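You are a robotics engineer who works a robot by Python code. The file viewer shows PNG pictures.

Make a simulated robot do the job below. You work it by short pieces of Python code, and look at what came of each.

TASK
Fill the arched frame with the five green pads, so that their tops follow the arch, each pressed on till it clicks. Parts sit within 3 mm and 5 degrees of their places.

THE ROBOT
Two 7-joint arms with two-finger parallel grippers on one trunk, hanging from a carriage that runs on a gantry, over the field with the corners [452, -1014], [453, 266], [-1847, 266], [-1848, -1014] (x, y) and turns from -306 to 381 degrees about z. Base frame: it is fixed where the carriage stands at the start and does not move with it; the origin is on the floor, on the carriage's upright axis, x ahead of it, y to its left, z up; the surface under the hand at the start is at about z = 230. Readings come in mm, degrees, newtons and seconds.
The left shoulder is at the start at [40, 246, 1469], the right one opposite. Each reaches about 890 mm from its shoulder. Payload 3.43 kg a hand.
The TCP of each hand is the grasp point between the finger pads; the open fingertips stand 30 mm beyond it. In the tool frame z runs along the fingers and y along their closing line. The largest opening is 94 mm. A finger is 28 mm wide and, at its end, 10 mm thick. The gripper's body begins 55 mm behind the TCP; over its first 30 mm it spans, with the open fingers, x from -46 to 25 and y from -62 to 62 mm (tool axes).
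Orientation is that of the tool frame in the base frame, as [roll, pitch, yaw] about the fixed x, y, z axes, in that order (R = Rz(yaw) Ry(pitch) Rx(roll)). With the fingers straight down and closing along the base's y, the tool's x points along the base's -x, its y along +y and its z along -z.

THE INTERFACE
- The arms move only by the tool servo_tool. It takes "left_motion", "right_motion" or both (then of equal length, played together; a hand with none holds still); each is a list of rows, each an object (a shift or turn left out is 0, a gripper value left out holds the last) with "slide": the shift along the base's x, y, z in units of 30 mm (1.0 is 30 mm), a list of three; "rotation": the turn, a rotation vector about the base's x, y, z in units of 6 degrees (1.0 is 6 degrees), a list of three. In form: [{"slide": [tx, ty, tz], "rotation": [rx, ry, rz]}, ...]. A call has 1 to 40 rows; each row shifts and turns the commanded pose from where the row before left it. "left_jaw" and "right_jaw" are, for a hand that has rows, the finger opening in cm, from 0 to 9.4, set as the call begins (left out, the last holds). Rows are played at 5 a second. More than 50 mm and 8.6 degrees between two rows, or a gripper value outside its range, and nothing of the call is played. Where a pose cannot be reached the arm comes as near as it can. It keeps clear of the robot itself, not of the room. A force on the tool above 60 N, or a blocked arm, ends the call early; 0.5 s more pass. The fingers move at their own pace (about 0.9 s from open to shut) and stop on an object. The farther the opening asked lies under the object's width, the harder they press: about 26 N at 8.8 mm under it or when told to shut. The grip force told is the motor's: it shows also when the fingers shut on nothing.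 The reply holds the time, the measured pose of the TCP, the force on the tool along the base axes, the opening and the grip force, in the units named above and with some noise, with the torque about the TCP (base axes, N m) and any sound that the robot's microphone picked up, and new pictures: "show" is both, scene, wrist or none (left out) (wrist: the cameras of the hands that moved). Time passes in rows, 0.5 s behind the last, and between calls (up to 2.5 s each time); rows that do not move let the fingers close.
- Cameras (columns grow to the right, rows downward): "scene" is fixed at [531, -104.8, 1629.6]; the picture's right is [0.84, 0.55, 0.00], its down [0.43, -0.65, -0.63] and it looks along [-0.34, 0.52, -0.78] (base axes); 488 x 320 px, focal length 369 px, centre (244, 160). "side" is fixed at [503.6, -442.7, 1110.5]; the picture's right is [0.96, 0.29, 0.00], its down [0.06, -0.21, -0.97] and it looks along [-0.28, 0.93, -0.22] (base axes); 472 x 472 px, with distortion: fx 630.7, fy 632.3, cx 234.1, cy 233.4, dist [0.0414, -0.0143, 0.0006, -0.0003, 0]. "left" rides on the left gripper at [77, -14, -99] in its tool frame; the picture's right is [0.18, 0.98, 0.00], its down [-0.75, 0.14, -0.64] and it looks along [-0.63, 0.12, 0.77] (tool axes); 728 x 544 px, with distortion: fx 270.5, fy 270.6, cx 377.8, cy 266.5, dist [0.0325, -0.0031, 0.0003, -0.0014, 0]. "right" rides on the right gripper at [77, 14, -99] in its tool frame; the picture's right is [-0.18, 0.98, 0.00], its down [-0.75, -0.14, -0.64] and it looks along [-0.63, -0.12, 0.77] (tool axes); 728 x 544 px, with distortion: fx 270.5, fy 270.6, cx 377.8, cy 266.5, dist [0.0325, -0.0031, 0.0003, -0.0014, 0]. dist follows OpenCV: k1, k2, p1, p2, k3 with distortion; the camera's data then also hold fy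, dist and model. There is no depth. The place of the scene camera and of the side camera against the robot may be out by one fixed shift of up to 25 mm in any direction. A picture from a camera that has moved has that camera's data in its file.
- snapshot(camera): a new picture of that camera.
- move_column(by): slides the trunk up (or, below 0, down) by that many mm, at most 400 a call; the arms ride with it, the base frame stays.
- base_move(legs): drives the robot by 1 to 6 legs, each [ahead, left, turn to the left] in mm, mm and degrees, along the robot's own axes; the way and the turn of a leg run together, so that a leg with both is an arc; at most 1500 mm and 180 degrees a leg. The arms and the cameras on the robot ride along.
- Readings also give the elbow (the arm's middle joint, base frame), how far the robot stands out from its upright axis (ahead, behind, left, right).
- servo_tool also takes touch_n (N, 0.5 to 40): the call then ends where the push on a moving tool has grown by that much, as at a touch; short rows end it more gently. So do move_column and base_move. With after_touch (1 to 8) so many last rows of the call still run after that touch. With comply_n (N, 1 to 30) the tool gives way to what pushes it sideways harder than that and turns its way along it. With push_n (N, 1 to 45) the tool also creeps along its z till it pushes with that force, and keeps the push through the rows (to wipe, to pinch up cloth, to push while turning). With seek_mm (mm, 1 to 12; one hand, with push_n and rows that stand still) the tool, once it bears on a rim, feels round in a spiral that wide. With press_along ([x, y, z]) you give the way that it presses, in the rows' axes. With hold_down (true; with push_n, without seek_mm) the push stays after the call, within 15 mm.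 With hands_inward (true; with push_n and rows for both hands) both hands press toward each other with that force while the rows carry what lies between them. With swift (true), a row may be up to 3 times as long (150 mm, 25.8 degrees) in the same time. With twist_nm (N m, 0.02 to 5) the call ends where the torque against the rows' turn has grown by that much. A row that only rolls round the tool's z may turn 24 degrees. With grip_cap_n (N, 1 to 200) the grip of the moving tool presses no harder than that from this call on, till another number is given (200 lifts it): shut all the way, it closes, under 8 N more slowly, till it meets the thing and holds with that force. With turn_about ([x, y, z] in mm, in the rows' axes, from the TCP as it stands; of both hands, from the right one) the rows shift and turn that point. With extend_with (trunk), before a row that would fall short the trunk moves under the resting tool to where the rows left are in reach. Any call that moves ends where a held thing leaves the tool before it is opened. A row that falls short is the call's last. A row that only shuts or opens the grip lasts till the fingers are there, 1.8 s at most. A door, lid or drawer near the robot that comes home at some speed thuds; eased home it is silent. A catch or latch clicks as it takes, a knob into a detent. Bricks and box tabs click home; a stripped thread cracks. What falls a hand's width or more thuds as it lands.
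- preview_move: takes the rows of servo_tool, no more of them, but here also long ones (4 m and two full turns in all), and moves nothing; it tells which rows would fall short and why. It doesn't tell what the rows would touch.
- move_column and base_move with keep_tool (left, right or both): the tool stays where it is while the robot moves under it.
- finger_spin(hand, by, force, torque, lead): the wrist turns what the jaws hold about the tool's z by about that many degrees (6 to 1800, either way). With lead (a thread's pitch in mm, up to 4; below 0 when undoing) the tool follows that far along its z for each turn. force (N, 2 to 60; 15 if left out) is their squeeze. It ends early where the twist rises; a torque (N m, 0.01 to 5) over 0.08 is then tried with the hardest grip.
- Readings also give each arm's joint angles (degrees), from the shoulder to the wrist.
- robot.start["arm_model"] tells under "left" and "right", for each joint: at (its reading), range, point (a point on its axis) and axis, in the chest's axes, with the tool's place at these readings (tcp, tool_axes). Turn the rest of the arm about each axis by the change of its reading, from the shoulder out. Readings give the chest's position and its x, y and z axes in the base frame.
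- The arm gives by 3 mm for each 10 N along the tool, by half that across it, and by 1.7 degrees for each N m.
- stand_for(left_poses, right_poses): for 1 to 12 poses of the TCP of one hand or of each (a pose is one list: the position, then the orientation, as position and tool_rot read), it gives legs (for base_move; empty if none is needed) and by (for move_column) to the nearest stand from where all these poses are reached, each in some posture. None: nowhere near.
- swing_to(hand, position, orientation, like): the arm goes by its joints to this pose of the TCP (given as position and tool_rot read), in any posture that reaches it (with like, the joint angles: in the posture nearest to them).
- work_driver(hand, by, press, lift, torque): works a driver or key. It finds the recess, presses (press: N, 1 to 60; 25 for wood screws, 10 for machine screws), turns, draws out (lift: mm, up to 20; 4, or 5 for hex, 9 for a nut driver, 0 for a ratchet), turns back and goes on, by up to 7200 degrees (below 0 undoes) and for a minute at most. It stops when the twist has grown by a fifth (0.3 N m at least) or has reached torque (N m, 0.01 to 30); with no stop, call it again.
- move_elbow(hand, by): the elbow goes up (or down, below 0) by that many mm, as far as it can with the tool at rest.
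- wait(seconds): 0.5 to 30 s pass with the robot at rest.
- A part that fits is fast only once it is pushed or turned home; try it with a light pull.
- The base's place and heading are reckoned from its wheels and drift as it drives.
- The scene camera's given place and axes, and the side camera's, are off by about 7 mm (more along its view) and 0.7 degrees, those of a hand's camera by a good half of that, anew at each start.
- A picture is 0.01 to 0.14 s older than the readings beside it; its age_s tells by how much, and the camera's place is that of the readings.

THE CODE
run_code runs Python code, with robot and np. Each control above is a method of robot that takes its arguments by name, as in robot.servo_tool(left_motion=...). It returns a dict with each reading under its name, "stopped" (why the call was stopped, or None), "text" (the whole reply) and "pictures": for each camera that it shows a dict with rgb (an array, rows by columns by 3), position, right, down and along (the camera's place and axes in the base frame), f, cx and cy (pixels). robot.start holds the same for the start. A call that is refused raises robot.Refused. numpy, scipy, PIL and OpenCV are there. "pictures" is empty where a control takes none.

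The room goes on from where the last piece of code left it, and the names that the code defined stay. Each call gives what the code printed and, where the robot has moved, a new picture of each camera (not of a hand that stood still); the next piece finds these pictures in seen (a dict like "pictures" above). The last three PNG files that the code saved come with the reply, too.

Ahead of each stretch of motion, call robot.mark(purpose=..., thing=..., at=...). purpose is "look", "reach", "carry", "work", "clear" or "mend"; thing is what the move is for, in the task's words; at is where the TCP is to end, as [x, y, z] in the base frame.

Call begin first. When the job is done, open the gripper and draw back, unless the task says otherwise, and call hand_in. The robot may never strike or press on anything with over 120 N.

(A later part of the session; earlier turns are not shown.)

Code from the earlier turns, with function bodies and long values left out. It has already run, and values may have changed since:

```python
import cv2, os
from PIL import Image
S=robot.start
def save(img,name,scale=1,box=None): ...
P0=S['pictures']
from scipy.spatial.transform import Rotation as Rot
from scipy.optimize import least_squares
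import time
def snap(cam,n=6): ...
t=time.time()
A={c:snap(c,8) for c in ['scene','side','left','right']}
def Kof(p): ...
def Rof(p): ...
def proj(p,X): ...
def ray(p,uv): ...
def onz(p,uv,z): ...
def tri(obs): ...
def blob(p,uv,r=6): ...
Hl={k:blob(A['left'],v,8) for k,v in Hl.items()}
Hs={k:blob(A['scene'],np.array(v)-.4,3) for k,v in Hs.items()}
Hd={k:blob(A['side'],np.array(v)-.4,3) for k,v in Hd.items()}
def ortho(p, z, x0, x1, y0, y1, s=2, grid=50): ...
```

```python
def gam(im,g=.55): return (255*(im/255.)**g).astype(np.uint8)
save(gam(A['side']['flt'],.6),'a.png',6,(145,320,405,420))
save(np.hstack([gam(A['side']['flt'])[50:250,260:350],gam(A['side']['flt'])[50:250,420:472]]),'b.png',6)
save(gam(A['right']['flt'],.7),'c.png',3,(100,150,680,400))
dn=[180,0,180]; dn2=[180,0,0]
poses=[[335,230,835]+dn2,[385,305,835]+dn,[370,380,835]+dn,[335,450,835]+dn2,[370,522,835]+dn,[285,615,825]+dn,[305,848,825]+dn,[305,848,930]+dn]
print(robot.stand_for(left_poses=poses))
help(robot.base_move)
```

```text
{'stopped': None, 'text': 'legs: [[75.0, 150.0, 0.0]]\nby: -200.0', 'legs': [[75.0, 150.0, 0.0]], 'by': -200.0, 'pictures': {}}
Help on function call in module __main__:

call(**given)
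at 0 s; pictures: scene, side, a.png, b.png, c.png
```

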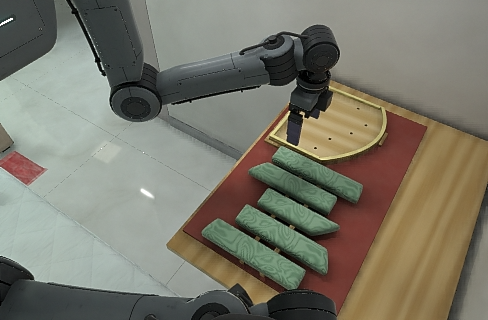

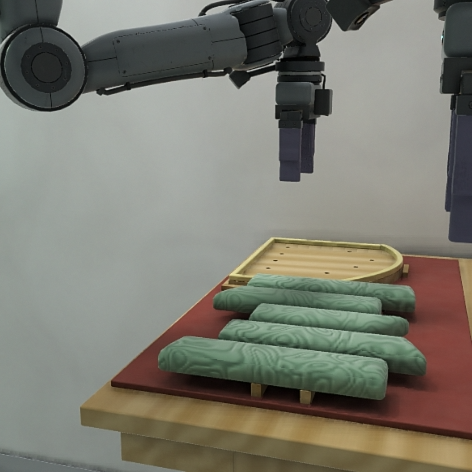

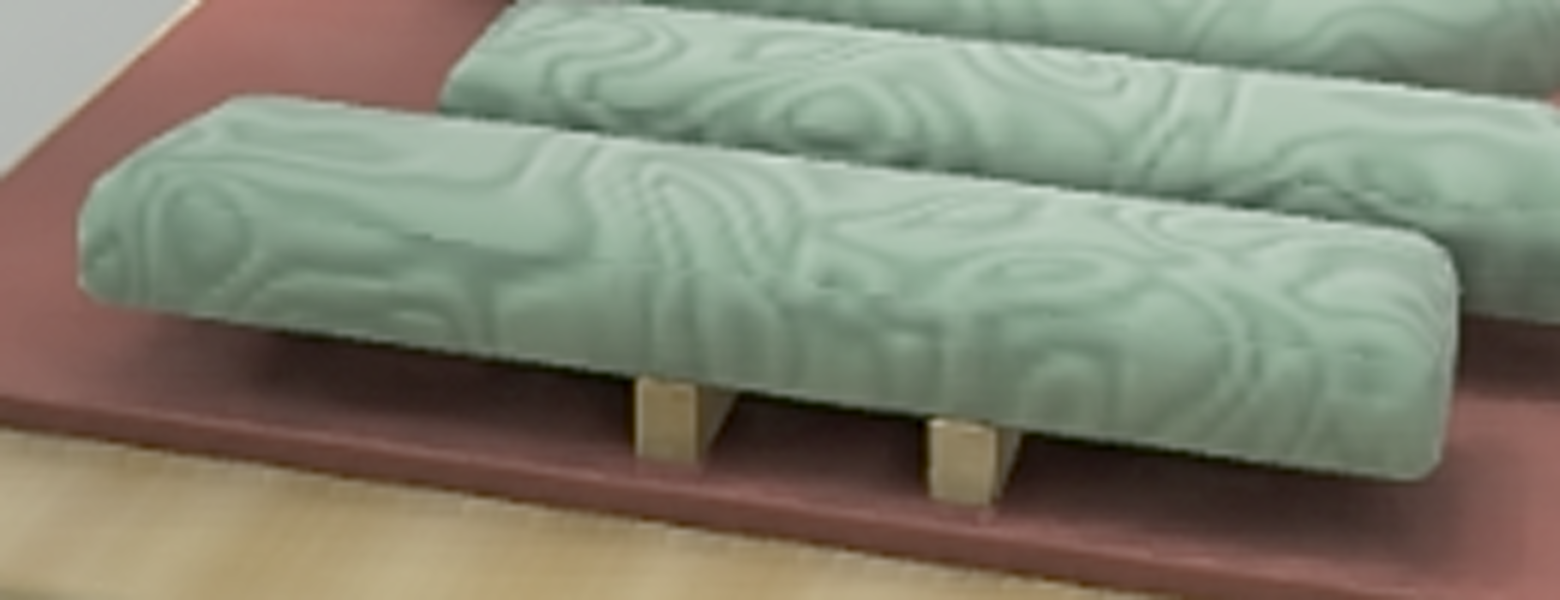

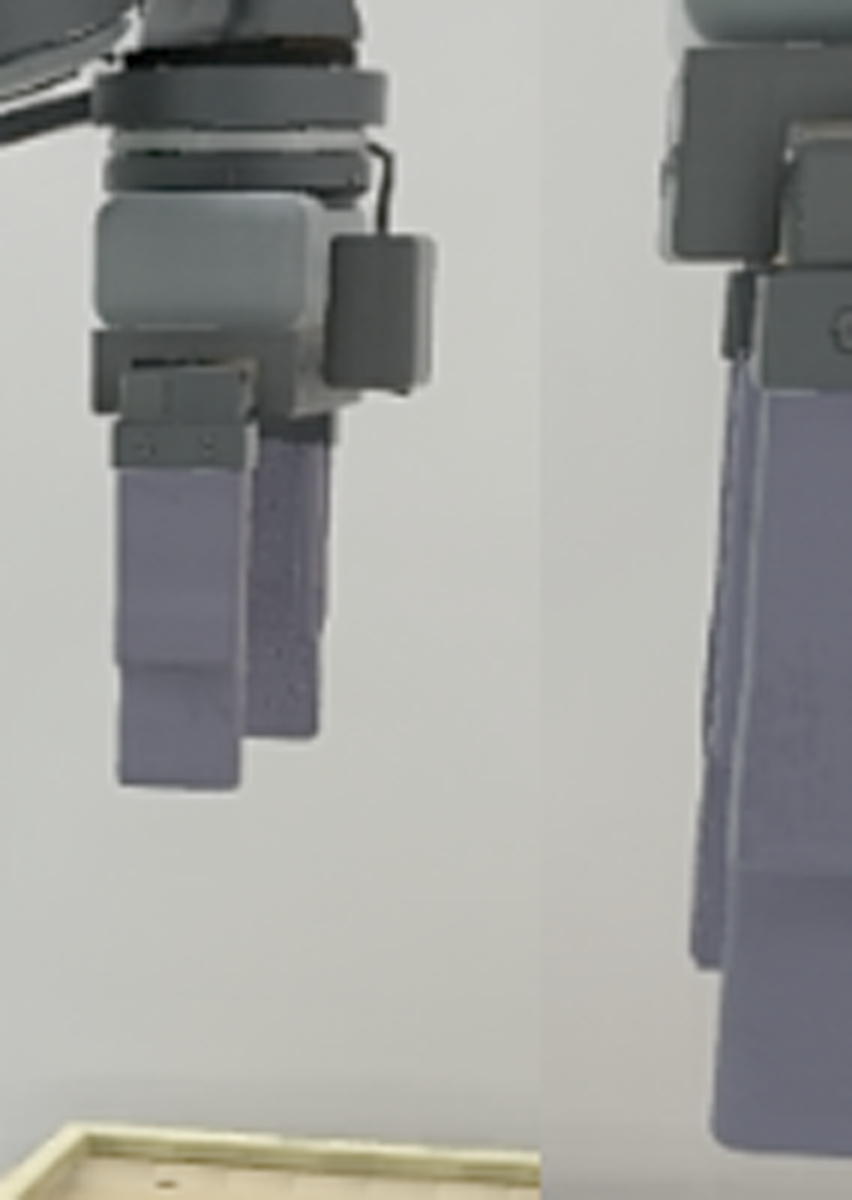

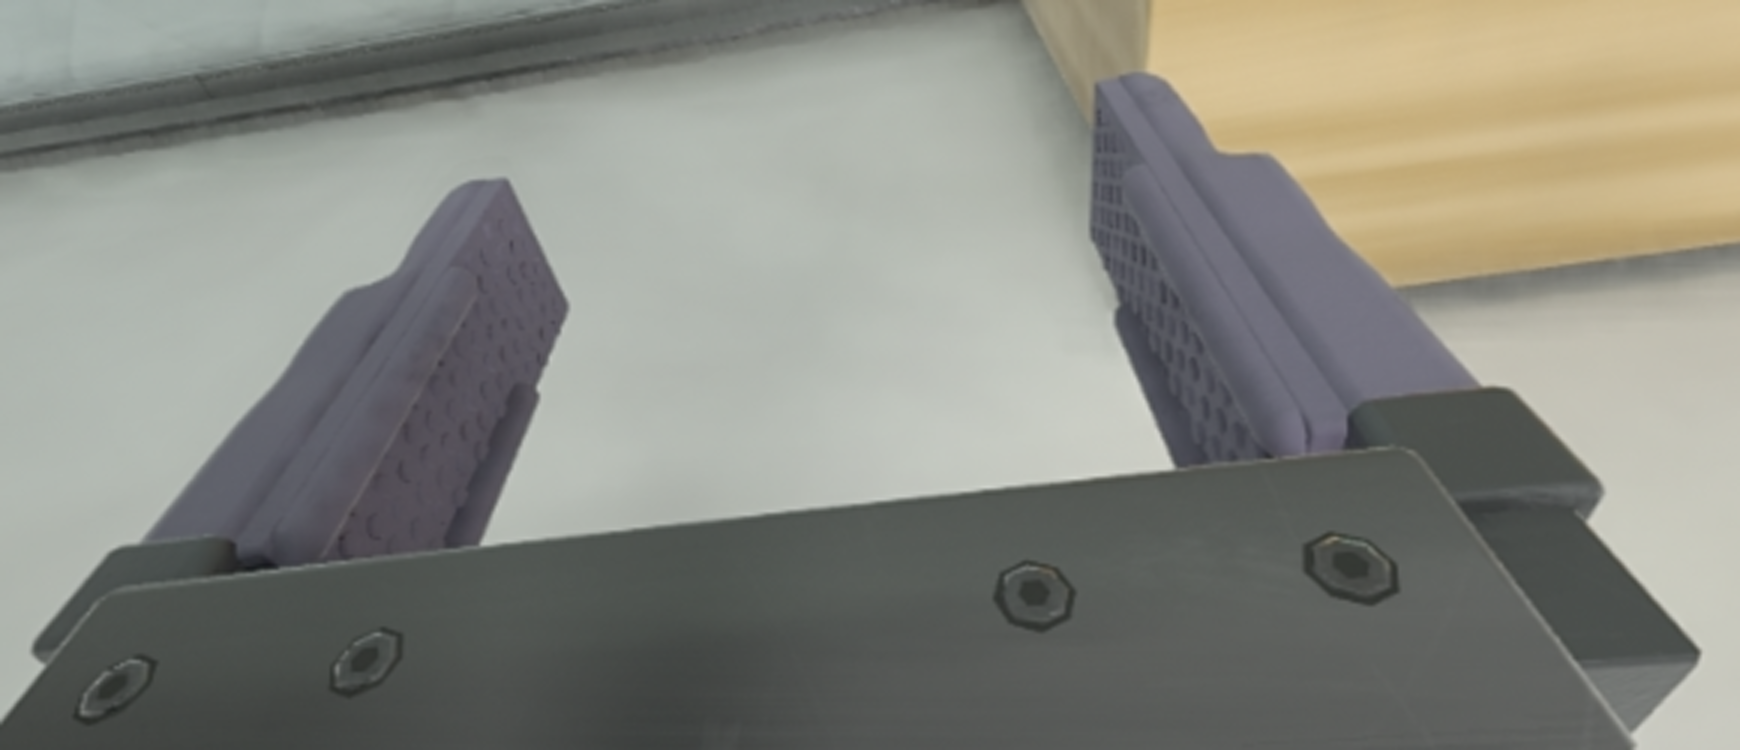

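```python
AM=S['arm_model']['left']
def fk(q,base=(0,0),dz=0,full=False):
    P=np.array(AM['point'],float);Ax=np.array(AM['axis'],float); R=np.eye(3); t=np.zeros(3); pts=[]
    for i in range(7):
        pts.append(R@P[i]+t)
        Ri=Rot.from_rotvec(Ax[i]/np.linalg.norm(Ax[i])*np.radians(q[i]-AM['at'][i])).as_matrix()
        t=t+R@(P[i]-Ri@P[i]); R=R@Ri
    off=np.array([base[0],base[1],1468.6+dz])
    out=(R@np.array(AM['tcp'])+t+off, R@np.array(AM['tool_axes']).T)
    return out+(np.array(pts)+off,) if full else out
RG=np.array(AM['range'])
def Rrpy(e): return Rot.from_euler('xyz',e,degrees=True).as_matrix()
def ik(pos,e,base,dz,q0):
    Rt=Rrpy(e)
    def f(q):
        p,R=fk(q,base,dz); return np.r_[p-pos,300*Rot.from_matrix(R@Rt.T).as_rotvec(),0.01*(q-q0)]
    r=least_squares(f,np.clip(q0,RG[:,0]+1,RG[:,1]-1),bounds=(RG[:,0],RG[:,1])); return r.x,np.abs(r.fun[:6]).max()
for base,dz in [((0,250),0),((0,250),-60),((40,250),0)]:
    print(base,dz)
    for p in poses+[[335,230,960]+dn,[324,478,1012]+dn]:
        q,e=ik(np.array(p[:3]),dn,base,dz,np.array(AM['at'])); print('  ',p[:3],q.round(0),round(e,2),fk(q,base,dz,True)[2][3].round(0))
# first bundle with hand-picked points
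sc=lambda u,v:((u+.5)/5-.5+160,(v+.5)/5-.5+70)
sd=lambda u,v:((u+.5)/4-.5+100,(v+.5)/4-.5+220)
sd6=lambda u,v:((u+.5)/6-.5+145,(v+.5)/6-.5+320)
lf=lambda u,v:((u+.5)/2-.5,(v+.5)/2-.5)
rt=lambda u,v:((u+.5)/4-.5+470,(v+.5)/4-.5)
OB={}
for k in ['b1','b2','b3','t0','t1','t2','t3','t4']:
    OB[k]={c:H[k] for c,H in [('left',Hl),('scene',Hs),('side',Hd)] if k in H}
OB['mat00']={'scene':sc(114,799),'side':sd(44,645)}
OB['mat10']={'left':lf(354,521),'right':rt(250,495)}
OB['mat11']={'scene':sc(1337,285),'side':sd(1433,158),'left':lf(1150,630)}
OB['tab00']={'scene':sc(31,873),'side':(80,406.5)}
OB['rim00']={'scene':sc(545,330),'side':sd(517,221)}
OB['rim_in4']={'scene':sc(1104,193),'left':lf(1266,519)}
OB['rim_in0']={'scene':sc(800,436),'left':lf(917,359)}
OB['rail0']={'scene':sc(408,960),'side':sd6(668,420)}
OB['rail1']={'scene':sc(510,1024),'side':sd6(963,462)}
OB['ftip']={'scene':sc(662,370),'side':((179+.5)/6-.5+260,(788+.5)/6-.5+50)}
def adj(p,d):
    q=dict(p); R=Rof(p)@Rot.from_rotvec(np.radians(d[3:6])).as_matrix().T
    q['position']=p['position']+d[:3]; q['right'],q['down'],q['along']=R; return q
cams=['left','right','scene','side']; names=list(OB)
X0=np.array([tri([(A[c],np.array(uv)) for c,uv in OB[k].items()])[0] for k in names])
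def res(v):
    C={c:adj(A[c],v[6*i:6*i+6]) for i,c in enumerate(cams)}; X=v[24:].reshape(-1,3); r=[]
    for j,k in enumerate(names):
        for c,uv in OB[k].items(): r+=list((proj(C[c],X[j])[0]-uv)/(0.25 if len(k)==2 else .6))
    for i,c in enumerate(cams):
        r+=list(v[6*i:6*i+3]/(2.5 if i<2 else 14))+list(v[6*i+3:6*i+6]/(.25 if i<2 else .45))
    zs=X[:8,2]; r+=list((zs-zs.mean())/.2)
    r+=list((X[names.index('ftip')]-[324.3,477.8-47-8,982.4])/1.5)
    zs=X[8:11,2]; r+=list((zs-zs.mean())/.2)
    return np.array(r)
s=least_squares(res,np.r_[np.zeros(24),X0.ravel()],loss='soft_l1')
print(s.x[:24].reshape(4,6).round(2), np.sqrt(np.mean(s.fun**2)))
for k,X in zip(names,s.x[24:].reshape(-1,3)): print(k,X.round(1))
C0={c:adj(A[c],s.x[6*i:6*i+6]) for i,c in enumerate(cams)}
save(np.vstack([ortho(C0['scene'],815,170,540,170,920,2),ortho(C0['left'],815,170,540,170,920,2)]),'a.png')
```

```text
(0, 250) 0
   [335, 230, 835] [ -2. -15. -35.  69.  44. -71.  -7.] 0.0 [  56.  394. 1145.]
   [385, 305, 835] [  1. -10. -26.  72.  33. -75.  -6.] 0.0 [  74.  427. 1137.]
   [370, 380, 835] [ -5.  -5. -18.  82.  27. -77.  -9.] 0.0 [  40.  459. 1130.]
   [335, 450, 835] [-13.  -3.  -8.  90.  21. -77. -14.] 0.0 [  -6.  474. 1132.]
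   [370, 522, 835] [ -7.  -4.   5.  86.  14. -78. -19.] 0.0 [  27.  478. 1129.]
   [285, 615, 825] [-15.  -8.  25.  93.   4. -75. -31.] 0.0 [ -19.  460. 1136.]
   [305, 848, 825] [  6.  11.  51.  62.  -8. -74. -45.] 0.0 [  93.  584. 1144.]
   [305, 848, 930] [  5.   6.  54.  84.  -8. -92. -47.] 0.0 [  87.  559. 1138.]
   [335, 230, 960] [  2.   1. -47.  97.  15. -98.  32.] 0.0 [  74.  478. 1131.]
   [324, 478, 1012] [ -17.   -0.   -2.  123.   -4. -105.    5.] 0.0 [ -32.  492. 1136.]
(0, 250) -60
   [335, 230, 835] [  1.  -3. -46.  85.  30. -87.  16.] 0.0 [  67.  456. 1072.]
   [385, 305, 835] [  1.  -2. -33.  86.  24. -88.   9.] 0.0 [  71.  469. 1071.]
   [370, 380, 835] [ -6.   2. -23.  94.  19. -88.   4.] 0.0 [  32.  495. 1068.]
   [335, 450, 835] [-15.   2. -11. 102.  14. -87.  -2.] 0.0 [ -18.  504. 1073.]
   [370, 522, 835] [-10.  -1.   3.  98.   9. -88. -12.] 0.0 [  12.  493. 1070.]
   [285, 615, 825] [-18.  -8.  24. 104.   2. -85. -27.] 0.0 [ -36.  459. 1079.]
   [305, 848, 825] [  5.   8.  53.  76.  -8. -85. -46.] 0.0 [  86.  567. 1079.]
   [305, 848, 930] [   6.    6.   55.   93.   -6. -102.  -49.] 0.0 [  92.  558. 1078.]
   [335, 230, 960] [   2.   -1.  -44.  105.    4. -108.   40.] 0.0 [  77.  472. 1071.]
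   [324, 478, 1012] [ -15.    1.   -4.  130.   -0. -115.    4.] 2.29 [ -17.  500. 1073.]
(40, 250) 0
   [335, 230, 835] [ -7. -15. -37.  74.  51. -69. -14.] 0.0 [  63.  392. 1145.]
   [385, 305, 835] [ -5.  -7. -29.  79.  36. -75.  -6.] 0.0 [  79.  439. 1133.]
   [370, 380, 835] [-11.  -3. -20.  88.  29. -76.  -9.] 0.0 [  43.  468. 1132.]
   [335, 450, 835] [-19.  -3.  -9.  96.  23. -76. -15.] 0.0 [  -3.  475. 1139.]
   [370, 522, 835] [-14.  -4.   5.  92.  14. -77. -20.] 0.0 [  29.  473. 1133.]
   [285, 615, 825] [-19. -12.  28.  97.   3. -74. -33.] 0.0 [  -6.  441. 1144.]
   [305, 848, 825] [  2.   8.  56.  67. -10. -75. -47.] 0.0 [ 110.  569. 1138.]
   [305, 848, 930] [  3.   3.  59.  89.  -9. -93. -51.] 0.0 [ 111.  543. 1133.]
   [335, 230, 960] [ -1.   4. -51. 102.  13. -99.  37.] 0.0 [  94.  498. 1129.]
   [324, 478, 1012] [ -25.   -1.   -2.  128.   -5. -104.    6.] 0.0 [ -34.  491. 1148.]
[[-2.660e+00 -1.190e+00  1.060e+00 -2.000e-02 -1.000e-02 -1.700e-01]
 [ 5.300e-01  5.500e-01  4.100e-01  5.000e-02 -4.000e-02 -0.000e+00]
 [ 2.540e+00 -5.510e+00 -1.128e+01  3.400e-01 -6.700e-01 -2.000e-02]
 [ 1.790e+00  2.320e+00 -7.520e+00  2.900e-01 -3.000e-02  2.200e-01]] 0.3663074301559039
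b1 [234.  674.3 780.9]
b2 [233.9 733.1 780.9]
b3 [233.8 791.8 780.9]
t0 [324.7 616.1 780.9]
t1 [344.7 674.3 781. ]
t2 [390.2 733.1 780.9]
t3 [415.3 791.9 780.9]
t4 [364.8 850.6 781. ]
mat00 [159.8 190.4 764.1]
mat10 [576.6 193.  764. ]
mat11 [580.9 915.7 764. ]
tab00 [149.2 137.  756.5]
rim00 [189.2 571.6 792. ]
rim_in4 [427.6 889.8 785. ]
rim_in0 [353.7 583.2 790.8]
rail0 [338.3 196.9 775.8]
rail1 [394.5 196.9 775.8]
ftip [324.7 423.  982.1]
at 0 s; pictures: a.png
```

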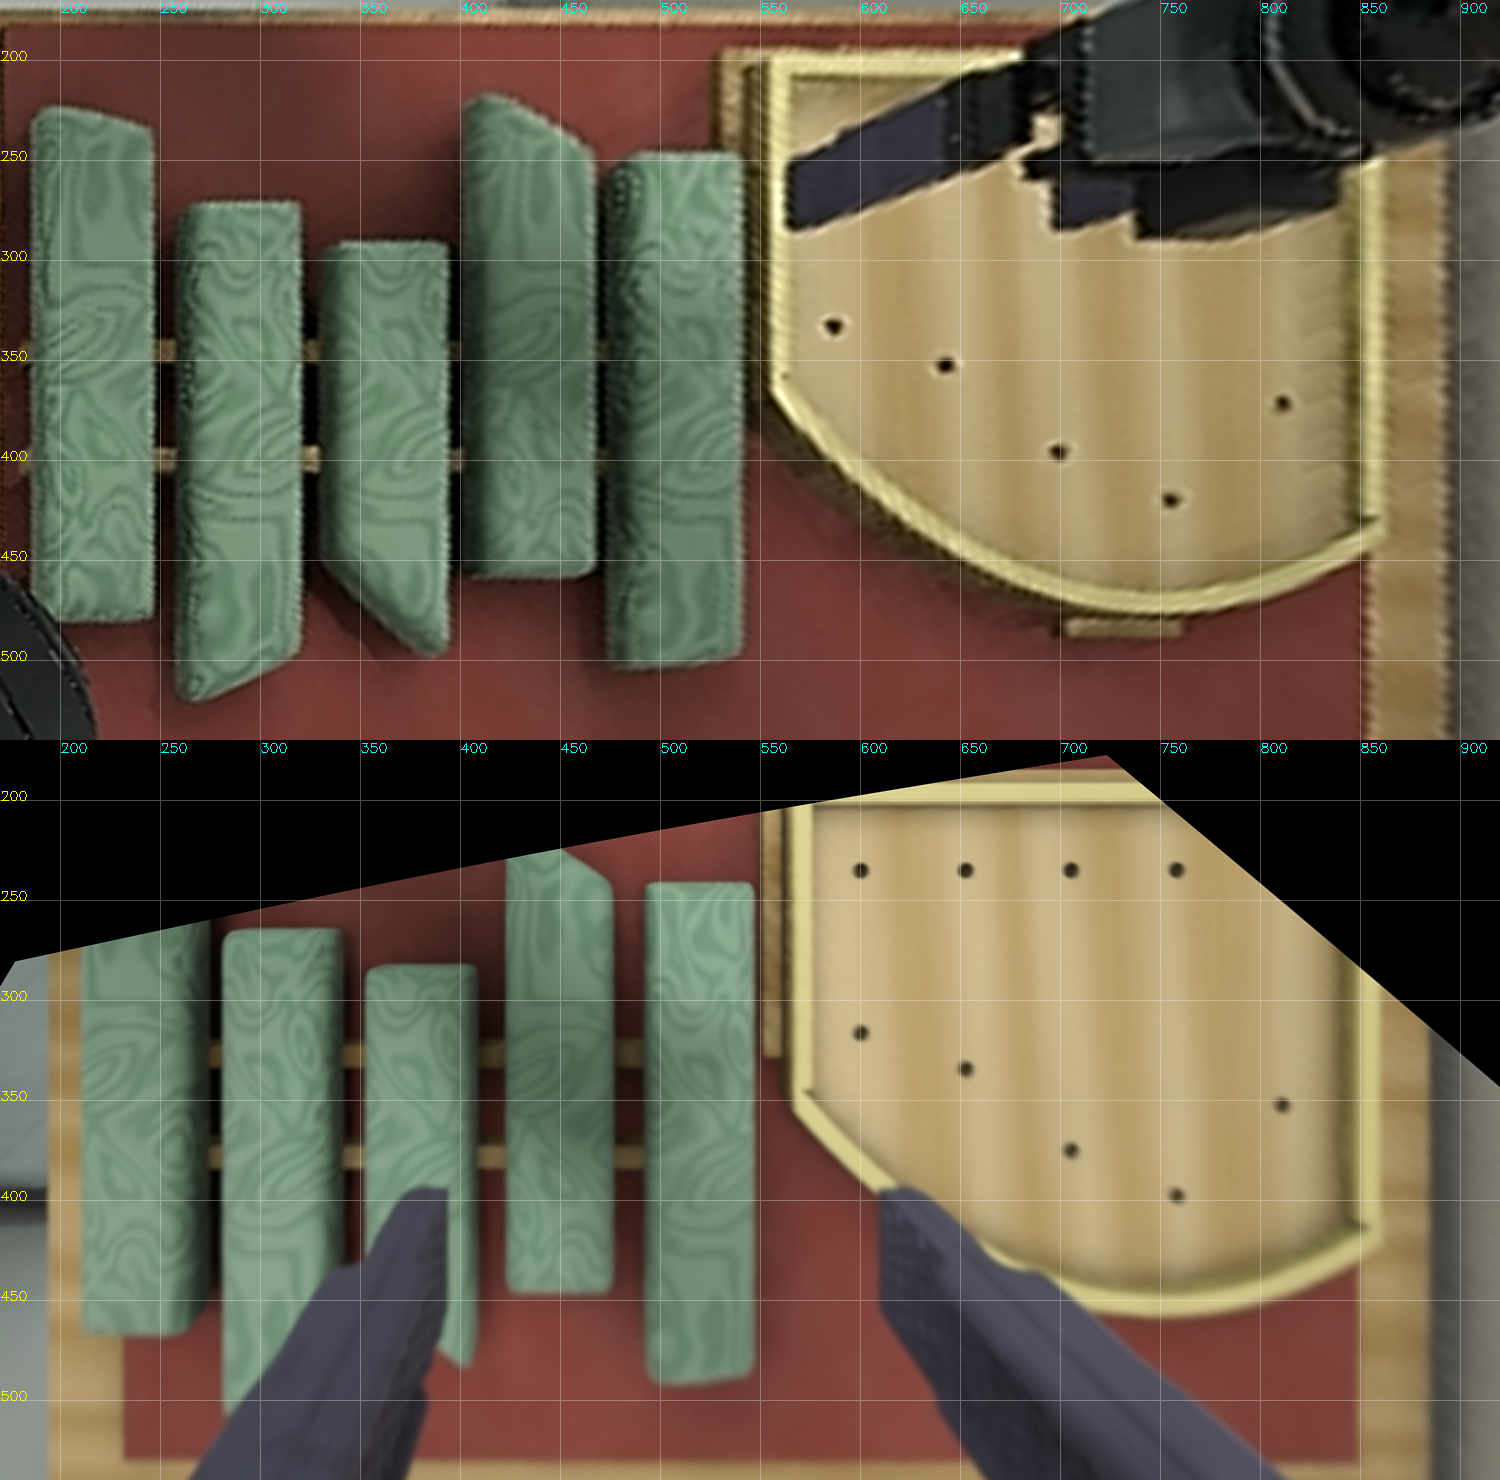

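```python
np.set_printoptions(suppress=True,linewidth=160)
robot.mark(purpose="reach",thing="shortest green pad",at=[324,478,1012])
r=robot.base_move(legs=[[0,250,0]],keep_tool='both')
print(r['text'])
V=[]  # left-camera views with the pose readings
LAST=r
def view(tag,n=3):
    p=snap('left',n); p['tag']=tag; p['tcp']=np.array(LAST['left_position']); p['rot']=np.array(LAST['left_tool_rot']); V.append(p); return p
p=view('afterbase'); print(p['position'],p['right'],p['along'],p['reply'])
```

```text
time: 1.1
left_position: [324.8, 477.9, 1012.3]
left_tool_rot: [-180.0, 0.0, 180.0]
left_ft_force: [0.1, 0.0, 0.2]
left_moment: [-0.02, -0.03, -0.02]
left_opening: 93.8
left_gripper_force: 0.1
left_joint angles: [-3.2, -3.9, 38.7, 111.6, -3.6, -106.7, -35.4]
left_elbow: [45.3, 256.5, 1130.0]
right_position: [533.4, 1.2, 1045.7]
right_tool_rot: [180.0, 0.0, -180.0]
right_ft_force: [0.2, -0.6, -0.4]
right_moment: [0.03, -0.01, 0.0]
right_opening: 94.1
right_gripper_force: 0.1
right_joint angles: [25.6, -12.2, -19.9, 74.8, -8.2, -103.1, 31.1]
right_elbow: [206.2, -149.6, 1184.2]
trunk travel left (down, up): [-622.0, 159.0]
robot x, y, heading: [-0.8, 12.8, 0.2]
stands out: [587.0, 94.0, 524.0, 314.0]
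chest position: [0.1, 14.7, 1469.1]
chest axes: [[1.0, 0.0, 0.0], [0.0, 1.0, -0.0002], [0.0, 0.0002, 1.0]]
cut short: leg 1
[ 245.9  463.8 1112.7] [-0.1861  0.9825  0.0001] [ 0.6297  0.1194 -0.7677] {'stopped': None, 'text': 'taken', 'taken': ''}
at 1 s; pictures: scene, side
```

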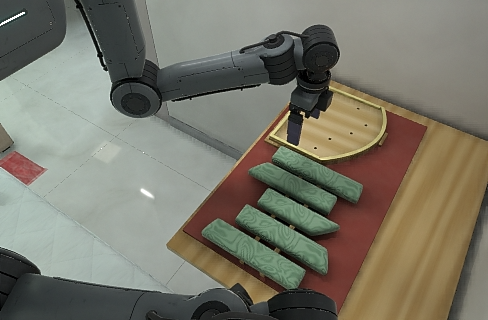

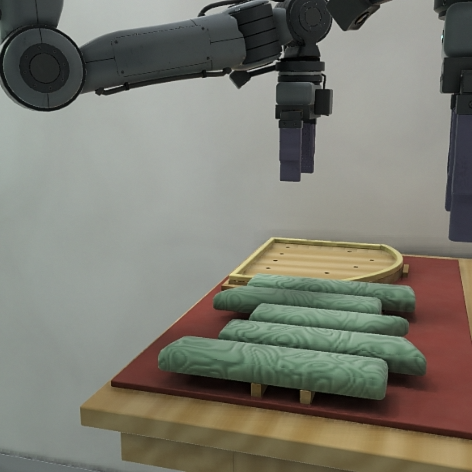

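```python
print({k:v for k,v in r.items() if k not in('pictures','text')})
print(robot.stand_for(left_poses=poses)['text'])
print(robot.stand_for(left_poses=[[305,848,815]+dn,[305,848,900]+dn])['text'])
print(robot.stand_for(left_poses=poses,right_poses=[[533,1,1045]+dn])['text'])
```

```text
{'stopped': None, 'time': 1.1, 'left_position': [324.8, 477.9, 1012.3], 'left_tool_rot': [-180.0, 0.0, 180.0], 'left_ft_force': [0.1, 0.0, 0.2], 'left_moment': [-0.02, -0.03, -0.02], 'left_opening': 93.8, 'left_gripper_force': 0.1, 'left_joint angles': [-3.2, -3.9, 38.7, 111.6, -3.6, -106.7, -35.4], 'left_elbow': [45.3, 256.5, 1130.0], 'right_position': [533.4, 1.2, 1045.7], 'right_tool_rot': [180.0, 0.0, -180.0], 'right_ft_force': [0.2, -0.6, -0.4], 'right_moment': [0.03, -0.01, 0.0], 'right_opening': 94.1, 'right_gripper_force': 0.1, 'right_joint angles': [25.6, -12.2, -19.9, 74.8, -8.2, -103.1, 31.1], 'right_elbow': [206.2, -149.6, 1184.2], 'trunk travel left (down, up)': [-622.0, 159.0], 'robot x, y, heading': [-0.8, 12.8, 0.2], 'stands out': [587.0, 94.0, 524.0, 314.0], 'chest position': [0.1, 14.7, 1469.1], 'chest axes': [[1.0, 0.0, 0.0], [0.0, 1.0, -0.0002], [0.0, 0.0002, 1.0]], 'cut short': 'leg 1'}
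legs: [[75.0, 150.0, 0.0]]
by: -200.0
legs: [[75.0, 150.0, 0.0]]
by: -200.0
legs: [[75.0, 150.0, 0.0]]
by: -200.0
at 1 s; pictures: scene, side
```

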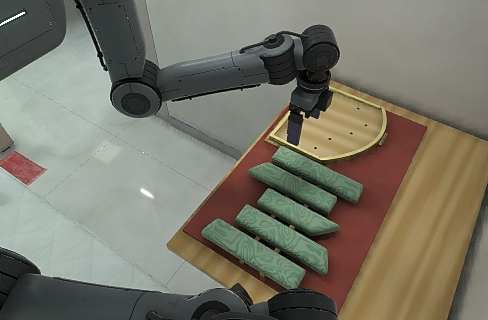

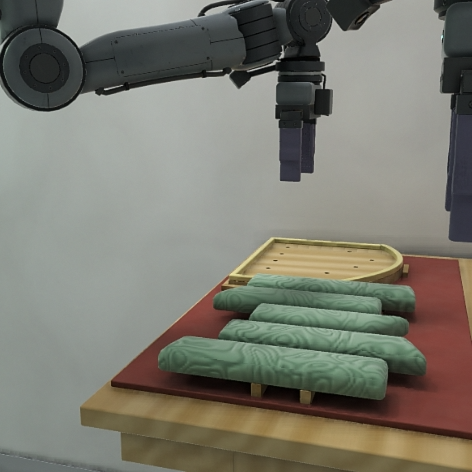

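```python
for y in [700,750,800,900,1000,1100,1200,1300]:
    print(y,robot.stand_for(left_poses=[[200,y,950]+dn])['text'].replace('\n',' '))
for y in [400,500,600,700]:
    print('R',y,robot.stand_for(right_poses=[[300,y,950]+dn])['text'].replace('\n',' '))
```

```text
700 legs: [] by: -100.0
750 legs: [] by: -100.0
800 legs: [[0.0, 75.0, 0.0]] by: -100.0
900 legs: [[0.0, 150.0, 0.0]] by: -100.0
1000 legs: [[75.0, 247.6, 0.0]] by: -100.0
1100 legs: [[150.0, 247.6, 0.0]] by: -300.0
1200 legs: None by: None
1300 legs: None by: None
R 400 legs: [[75.0, 225.0, 0.0]] by: 0.0
R 500 legs: [[0.0, 225.0, 0.0], [0.0, 0.0, 15.0]] by: -200.0
R 600 legs: [[75.0, 247.6, 0.0], [0.0, 0.0, 30.0]] by: -200.0
R 700 legs: [[75.0, 225.0, 0.0], [0.0, 0.0, 60.0]] by: -200.0
at 1 s; pictures: scene, side
```

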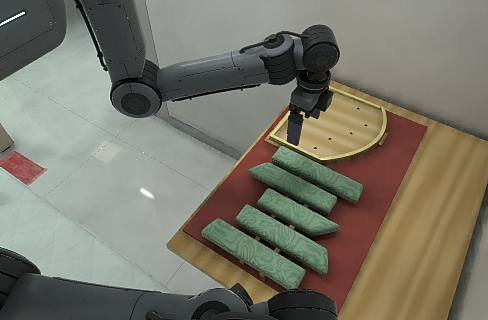

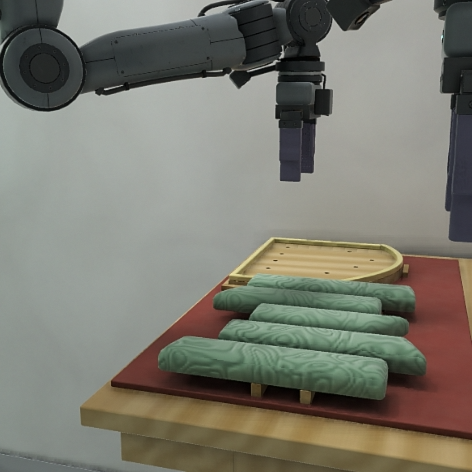

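```python
robot.mark(purpose="reach",thing="shortest green pad",at=[324,712,1012])
r=robot.base_move(legs=[[0,235,0]])
print(r['text'],r['stopped']); LAST=r
V=[]
p=view('overframe'); print(p['position'])
save(p['rgb'],'a.png',2)
```

```text
time: 4.2
left_position: [322.5, 712.3, 1012.5]
left_tool_rot: [-180.0, 0.0, -179.7]
left_ft_force: [0.1, 0.4, 0.7]
left_moment: [0.0, 0.01, -0.05]
left_opening: 93.8
left_gripper_force: 0.1
left_joint angles: [-3.2, -3.9, 38.7, 111.6, -3.6, -106.8, -35.4]
left_elbow: [46.0, 493.2, 1127.1]
right_position: [533.7, 237.7, 1046.5]
right_tool_rot: [179.9, 0.0, -179.7]
right_ft_force: [-0.5, -0.1, -0.6]
right_moment: [0.0, -0.01, 0.01]
right_opening: 94.1
right_gripper_force: 0.1
right_joint angles: [27.2, -10.2, -28.8, 73.9, 20.9, -103.4, 9.7]
right_elbow: [218.3, 80.6, 1187.4]
trunk travel left (down, up): [-622.0, 159.0]
robot x, y, heading: [1.4, 248.1, 0.2]
stands out: [580.0, 94.0, 525.0, 313.0]
chest position: [0.3, 250.3, 1468.6]
chest axes: [[1.0, 0.0031, 0.0], [-0.0031, 1.0, 0.0002], [0.0, -0.0002, 1.0]] None
[ 245.1  699.4 1112.2]
at 4 s; pictures: scene, right, left, side, a.png
```

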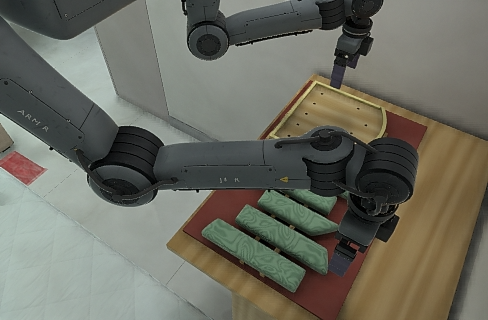

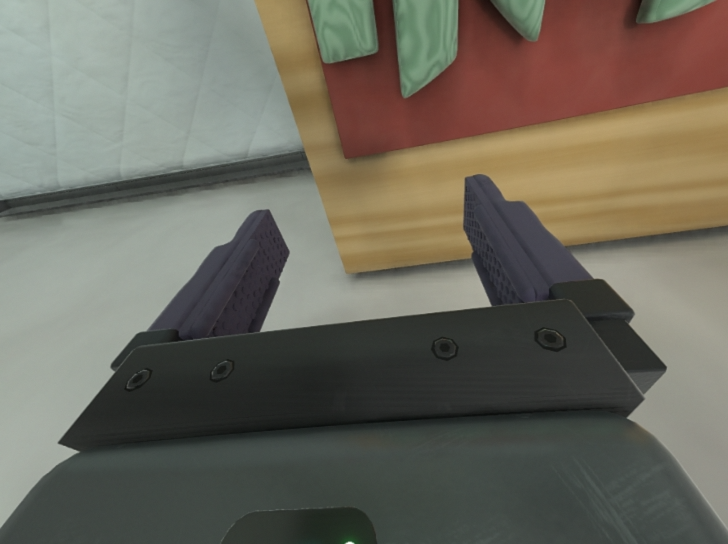

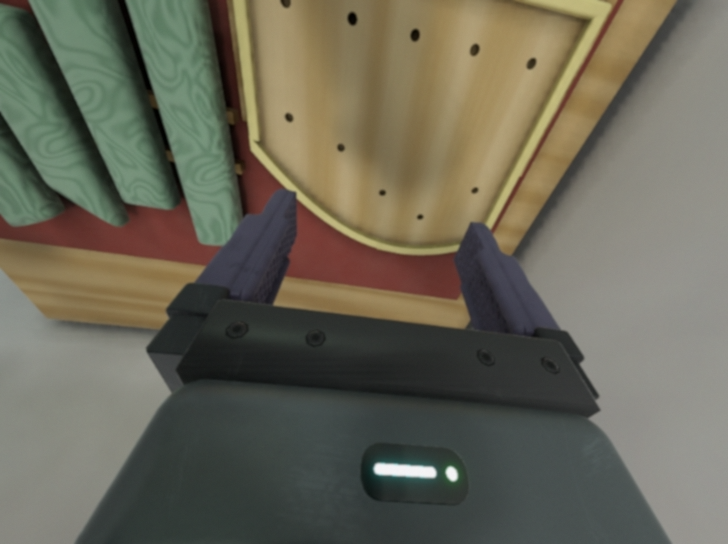

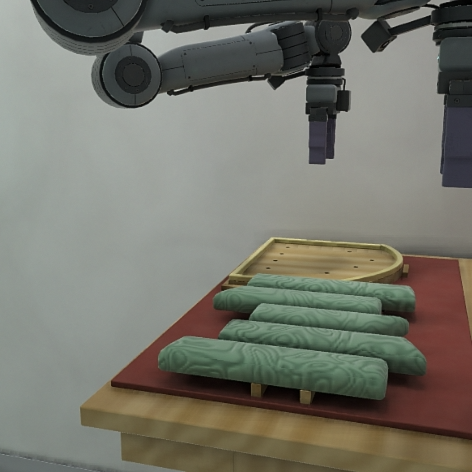

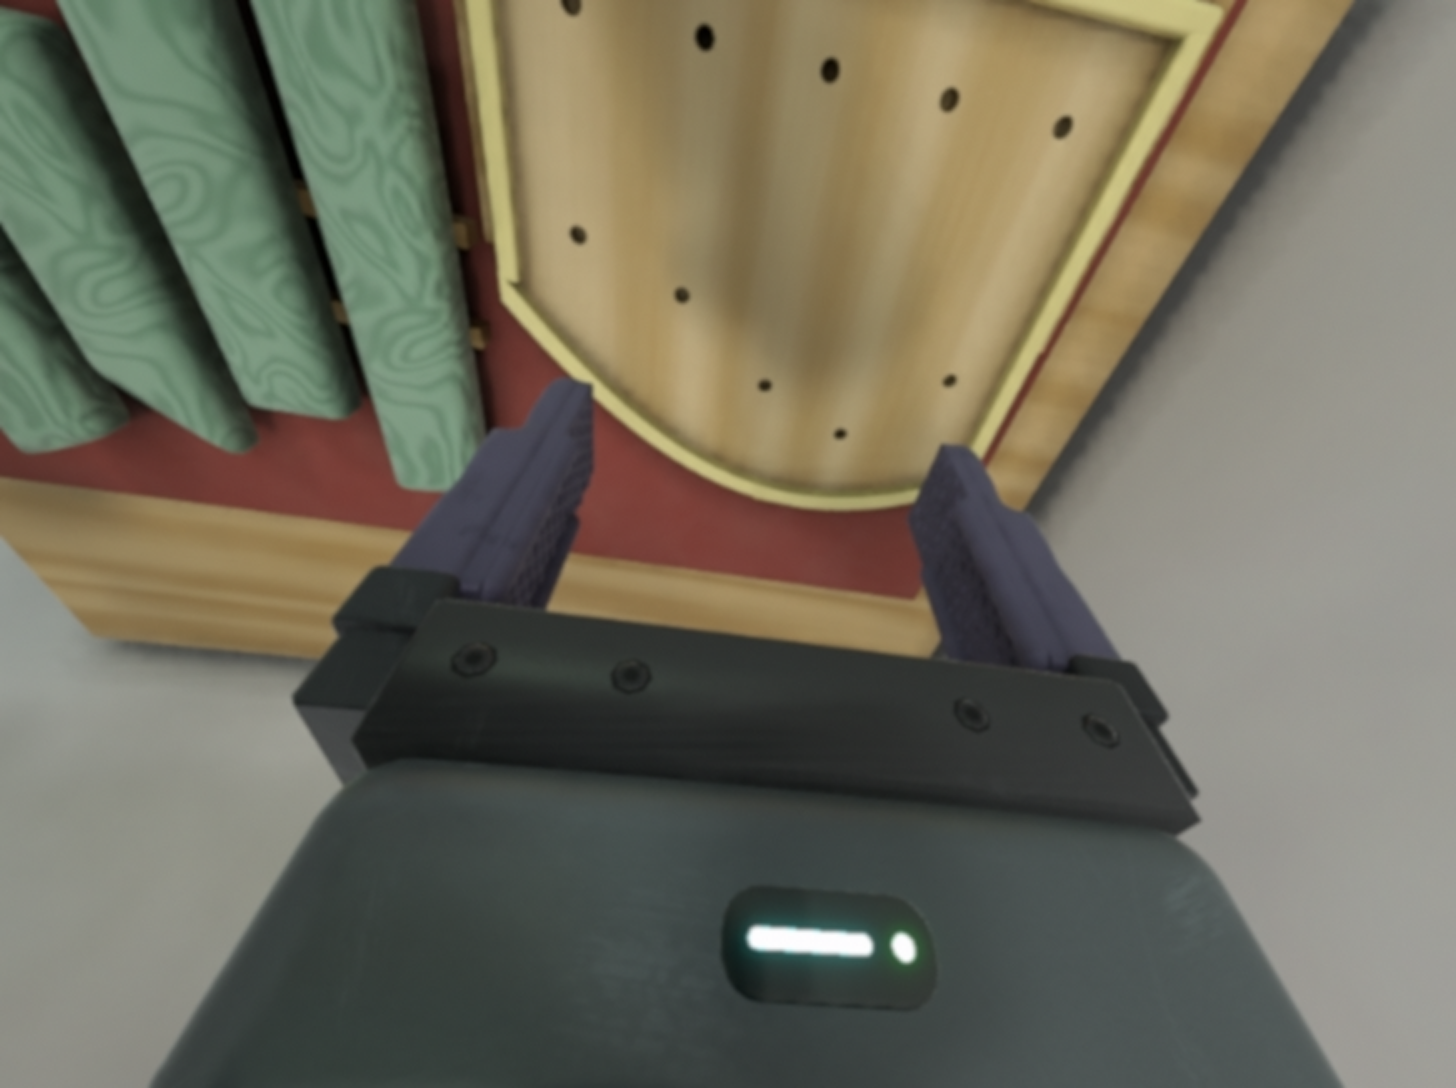

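```python
RD=Rrpy([180,0,180])
CAMOFF=np.array([77.5,-14.2,-99.8])
RCT=Rof(A['left'])@RD   # rows: camera axes in tool coords (as told)
def tool_of(p):
    Rt=Rof(p).T@RCT; return p['position']-Rt@CAMOFF,Rt
print(tool_of(V[0])[0],Rot.from_matrix(tool_of(V[0])[1]@RD.T).as_rotvec(degrees=True))
def ease(n):
    t=np.arange(n+1)/n; a=min(.5,max(.25,2./n))
    v=np.minimum(1,np.minimum((t[:-1]+.5/n)/a,(1-t[:-1]-.5/n)/a)); return np.r_[0,np.cumsum(v)/v.sum()]
def path_rows(pts,step=36,rot=(0,0,0),rot_span=(0,1),blend=30,n=None,rstep=8.0):
    pts=[np.array(p,float) for p in pts]; D=[pts[0]]
    for i in range(1,len(pts)-1):
        a,b,c=pts[i-1],pts[i],pts[i+1]; la,lc=np.linalg.norm(a-b),np.linalg.norm(c-b)
        pa=b+(a-b)*min(blend,la*.5)/la; pc=b+(c-b)*min(blend*1.5,lc*.5)/lc
        D+=[(1-t)**2*pa+2*t*(1-t)*b+t*t*pc for t in np.linspace(0,1,12)]
    D.append(pts[-1]); D=np.array(D); s=np.r_[0,np.cumsum(np.linalg.norm(np.diff(D,axis=0),axis=1))]+np.arange(len(D))*1e-9
    rot=np.array(rot,float); m=n or 1
    while True:
        u=ease(m); Q=np.c_[[np.interp(u*s[-1],s,D[:,k]) for k in range(3)]].T
        w=np.clip((u-rot_span[0])/(rot_span[1]-rot_span[0]),0,1)
        dQ=np.diff(Q,axis=0); dw=np.diff(w)
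        if n or (np.linalg.norm(dQ,axis=1).max()<=step and dw.max()*np.linalg.norm(rot)<=rstep): break
        m+=1
    return [{'slide':(d/30).tolist(),'rotation':(rot*x/6).tolist()} for d,x in zip(dQ,dw)]
def brief(r):
    std={'stopped','text','pictures','time','trunk travel left (down, up)','robot x, y, heading','stands out','chest position','chest axes'}
    print('t',r['time'],'pos',r['left_position'],'rot',r['left_tool_rot'],'F',r['left_ft_force'],'M',r['left_moment'],'open',r['left_opening'],'grip',r['left_gripper_force'],'stopped',r['stopped'])
    print('   q',r['left_joint angles'],'chest z',r['chest position'][2],{k:v for k,v in r.items() if k not in std and k not in S and not k.startswith('right_')})
def servo(rows,**k):
    global LAST
    r=robot.servo_tool(left_motion=rows,**k); LAST=r; brief(r); return r
def here(tag=None,n=2):
    p=view(tag or 'v',n); t,Rt=tool_of(p); p['T']=t; p['Rt']=Rt
    print('   cam-derived tcp',t.round(2),'rpy',Rot.from_matrix(Rt).as_euler('xyz',degrees=True).round(2),'view',len(V)-1); return p
V[0]['T'],V[0]['Rt']=tool_of(V[0])
cur=V[0]['T']
goal=np.array([335,420,965.])
L=path_rows([cur,goal],step=36); Rr=path_rows([[533.7,237,1046],[540,-50,1046]],n=len(L))
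print(robot.preview_move(left_motion=L,right_motion=Rr)['text'])
robot.mark(purpose="reach",thing="shortest green pad",at=[368,378,820])
r=servo(L,right_motion=Rr,left_jaw=6.3)
p=here('toC',3)
save(p['rgb'],'a.png',2,(0,0,728,400))
```

```text
[ 322.72835786  713.67028896 1012.50984547] [-0.06452677 -0.09298397  0.134901  ]
left hand would fall short: row 4, 5, 6, 7, 8, 9, 10, 11 (row 4: the arm would meet the robot's body; short by 12.0 mm and 0.0 degrees; another posture of the arm reaches the last pose; with extend_with the robot looks for a place from which the rows are in reach)
right hand would fall short: row 7, 9, 10, 11 (row 7: the arm would meet the robot's body; short by 11.0 mm and 0.0 degrees; another posture of the arm reaches the last pose; with extend_with the robot looks for a place from which the rows are in reach)
t 7.1 pos [325.8, 629.9, 999.0] rot [-180.0, 0.0, -179.7] F [0.1, 0.0, 0.1] M [0.02, 0.01, 0.03] open 62.9 grip 0.0 stopped None
   q [-13.5, 4.7, 12.5, 115.5, 29.2, -105.1, -39.5] chest z 1468.5 {'left hand out of reach, approached as far as the arm can': "row 4 (row 4: the arm would meet the robot's body; short by 11.0 mm and 0.0 degrees)", "left joints allow a turn about the tool's z of": [160.0, 0.0], "right joints allow a turn about the tool's z of": [210.0, 0.0]}
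   cam-derived tcp [325.45 630.68 998.82] rpy [ 179.93   -0.07 -179.89] view 1
at 7 s; pictures: scene, right, left, side, a.png
```

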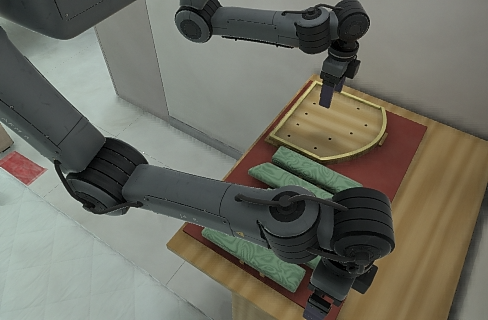

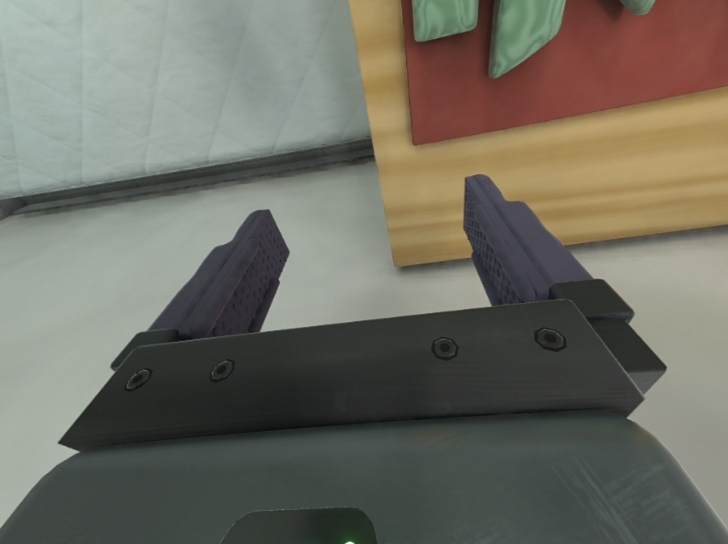

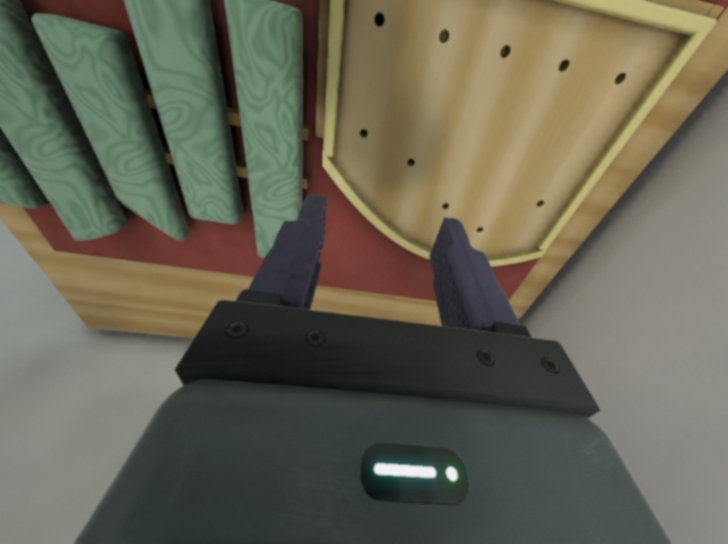

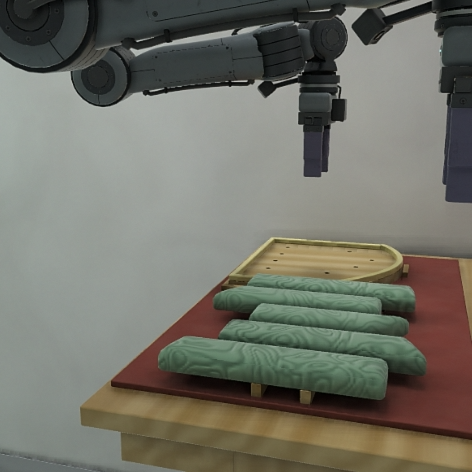

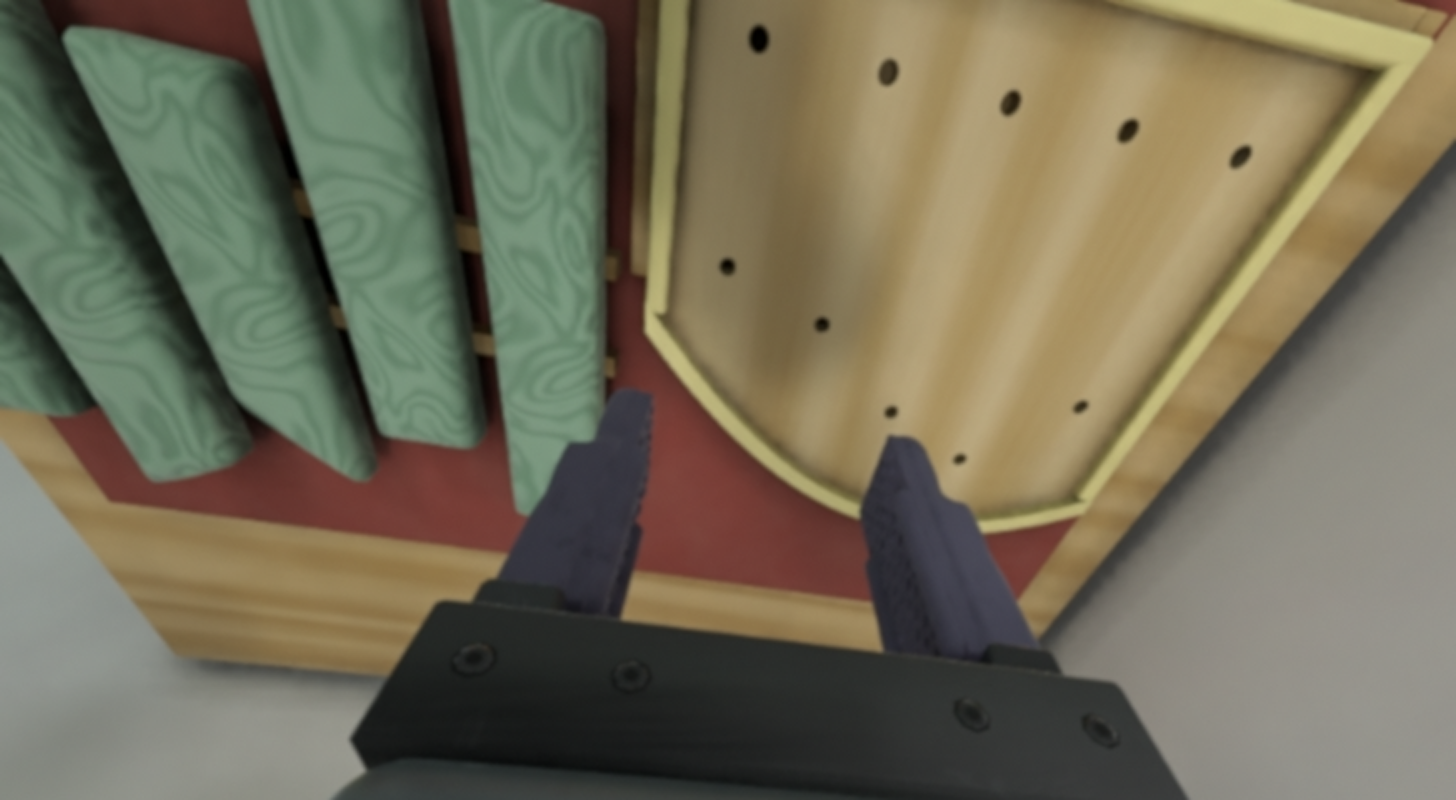

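```python
print(r['text'])
def pv(pts,rots=None,hand='left'):
    rows=[]
    for i in range(len(pts)-1):
        d=(np.array(pts[i+1],float)-pts[i]); rows.append({'slide':(d/30).tolist(),'rotation':[0,0,(rots[i] if rots else 0)/6]})
    return robot.preview_move(**{hand+'_motion':rows})['text']
cur=V[-1]['T']
for z in [960,940,920,900,880]:
    print(z,pv([cur,[335,610,z+10],[350,520,z],[368,378,z],[368,378,820]]))
for z in [940,920,900,880]:
    print('all',z,pv([cur,[335,610,z],[368,378,z],[385,305,z],[340,235,z],[340,450,z],[280,615,z],[300,850,z],[300,850,810]]))
for sgn in [1,-1]:
    print('turn',sgn,pv([cur,[335,610,890],[340,235,890],[340,235,820]],[0,sgn*180,0]))
rc=np.array(r['right_position'])
for g in [[540,-50,1046],[540,-50,1000],[540,-50,960],[560,-50,980]]:
    print('R',g,pv([rc,g],hand='right'))
```

```text
time: 7.1
left_position: [325.8, 629.9, 999.0]
left_tool_rot: [-180.0, 0.0, -179.7]
left_ft_force: [0.1, 0.0, 0.1]
left_moment: [0.02, 0.01, 0.03]
left_opening: 62.9
left_gripper_force: 0.0
left_joint angles: [-13.5, 4.7, 12.5, 115.5, 29.2, -105.1, -39.5]
left_elbow: [-9.4, 530.9, 1133.1]
left hand out of reach, approached as far as the arm can: row 4 (row 4: the arm would meet the robot's body; short by 11.0 mm and 0.0 degrees)
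right_position: [534.5, 144.7, 1047.2]
right_tool_rot: [179.8, 0.0, -179.7]
right_ft_force: [0.2, -1.1, 0.2]
right_moment: [0.04, -0.02, 0.01]
right_opening: 94.1
right_gripper_force: 0.0
right_joint angles: [21.5, -8.0, -9.6, 83.2, -13.5, -106.2, 24.9]
right_elbow: [191.1, 53.7, 1168.8]
left joints allow a turn about the tool's z of: [160.0, 0.0]
right joints allow a turn about the tool's z of: [210.0, 0.0]
trunk travel left (down, up): [-622.0, 159.0]
robot x, y, heading: [1.4, 248.6, 0.2]
stands out: [586.0, 94.0, 433.0, 311.0]
chest position: [0.3, 250.6, 1468.5]
chest axes: [[1.0, 0.0031, -0.0001], [-0.0031, 1.0, 0.0], [0.0001, 0.0, 1.0]]
960 every row is in reach
940 every row is in reach
920 every row is in reach
900 every row is in reach
880 every row is in reach
all 940 every row is in reach
all 920 every row is in reach
all 900 every row is in reach
all 880 every row is in reach
turn 1 left hand would fall short: row 2, 3 (row 2: the arm would meet the robot's body; short by 41.0 mm and 20.0 degrees; another posture of the arm reaches the last pose; with extend_with the robot looks for a place from which the rows are in reach)
turn -1 every row is in reach
R [540, -50, 1046] right hand would fall short: row 1 (row 1: the arm would meet the robot's body; short by 55.0 mm and 0.0 degrees; another posture of the arm reaches the last pose; with extend_with the robot looks for a place from which the rows are in reach)
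R [540, -50, 1000] every row is in reach
R [540, -50, 960] every row is in reach
R [560, -50, 980] every row is in reach
at 7 s; pictures: scene, side
```

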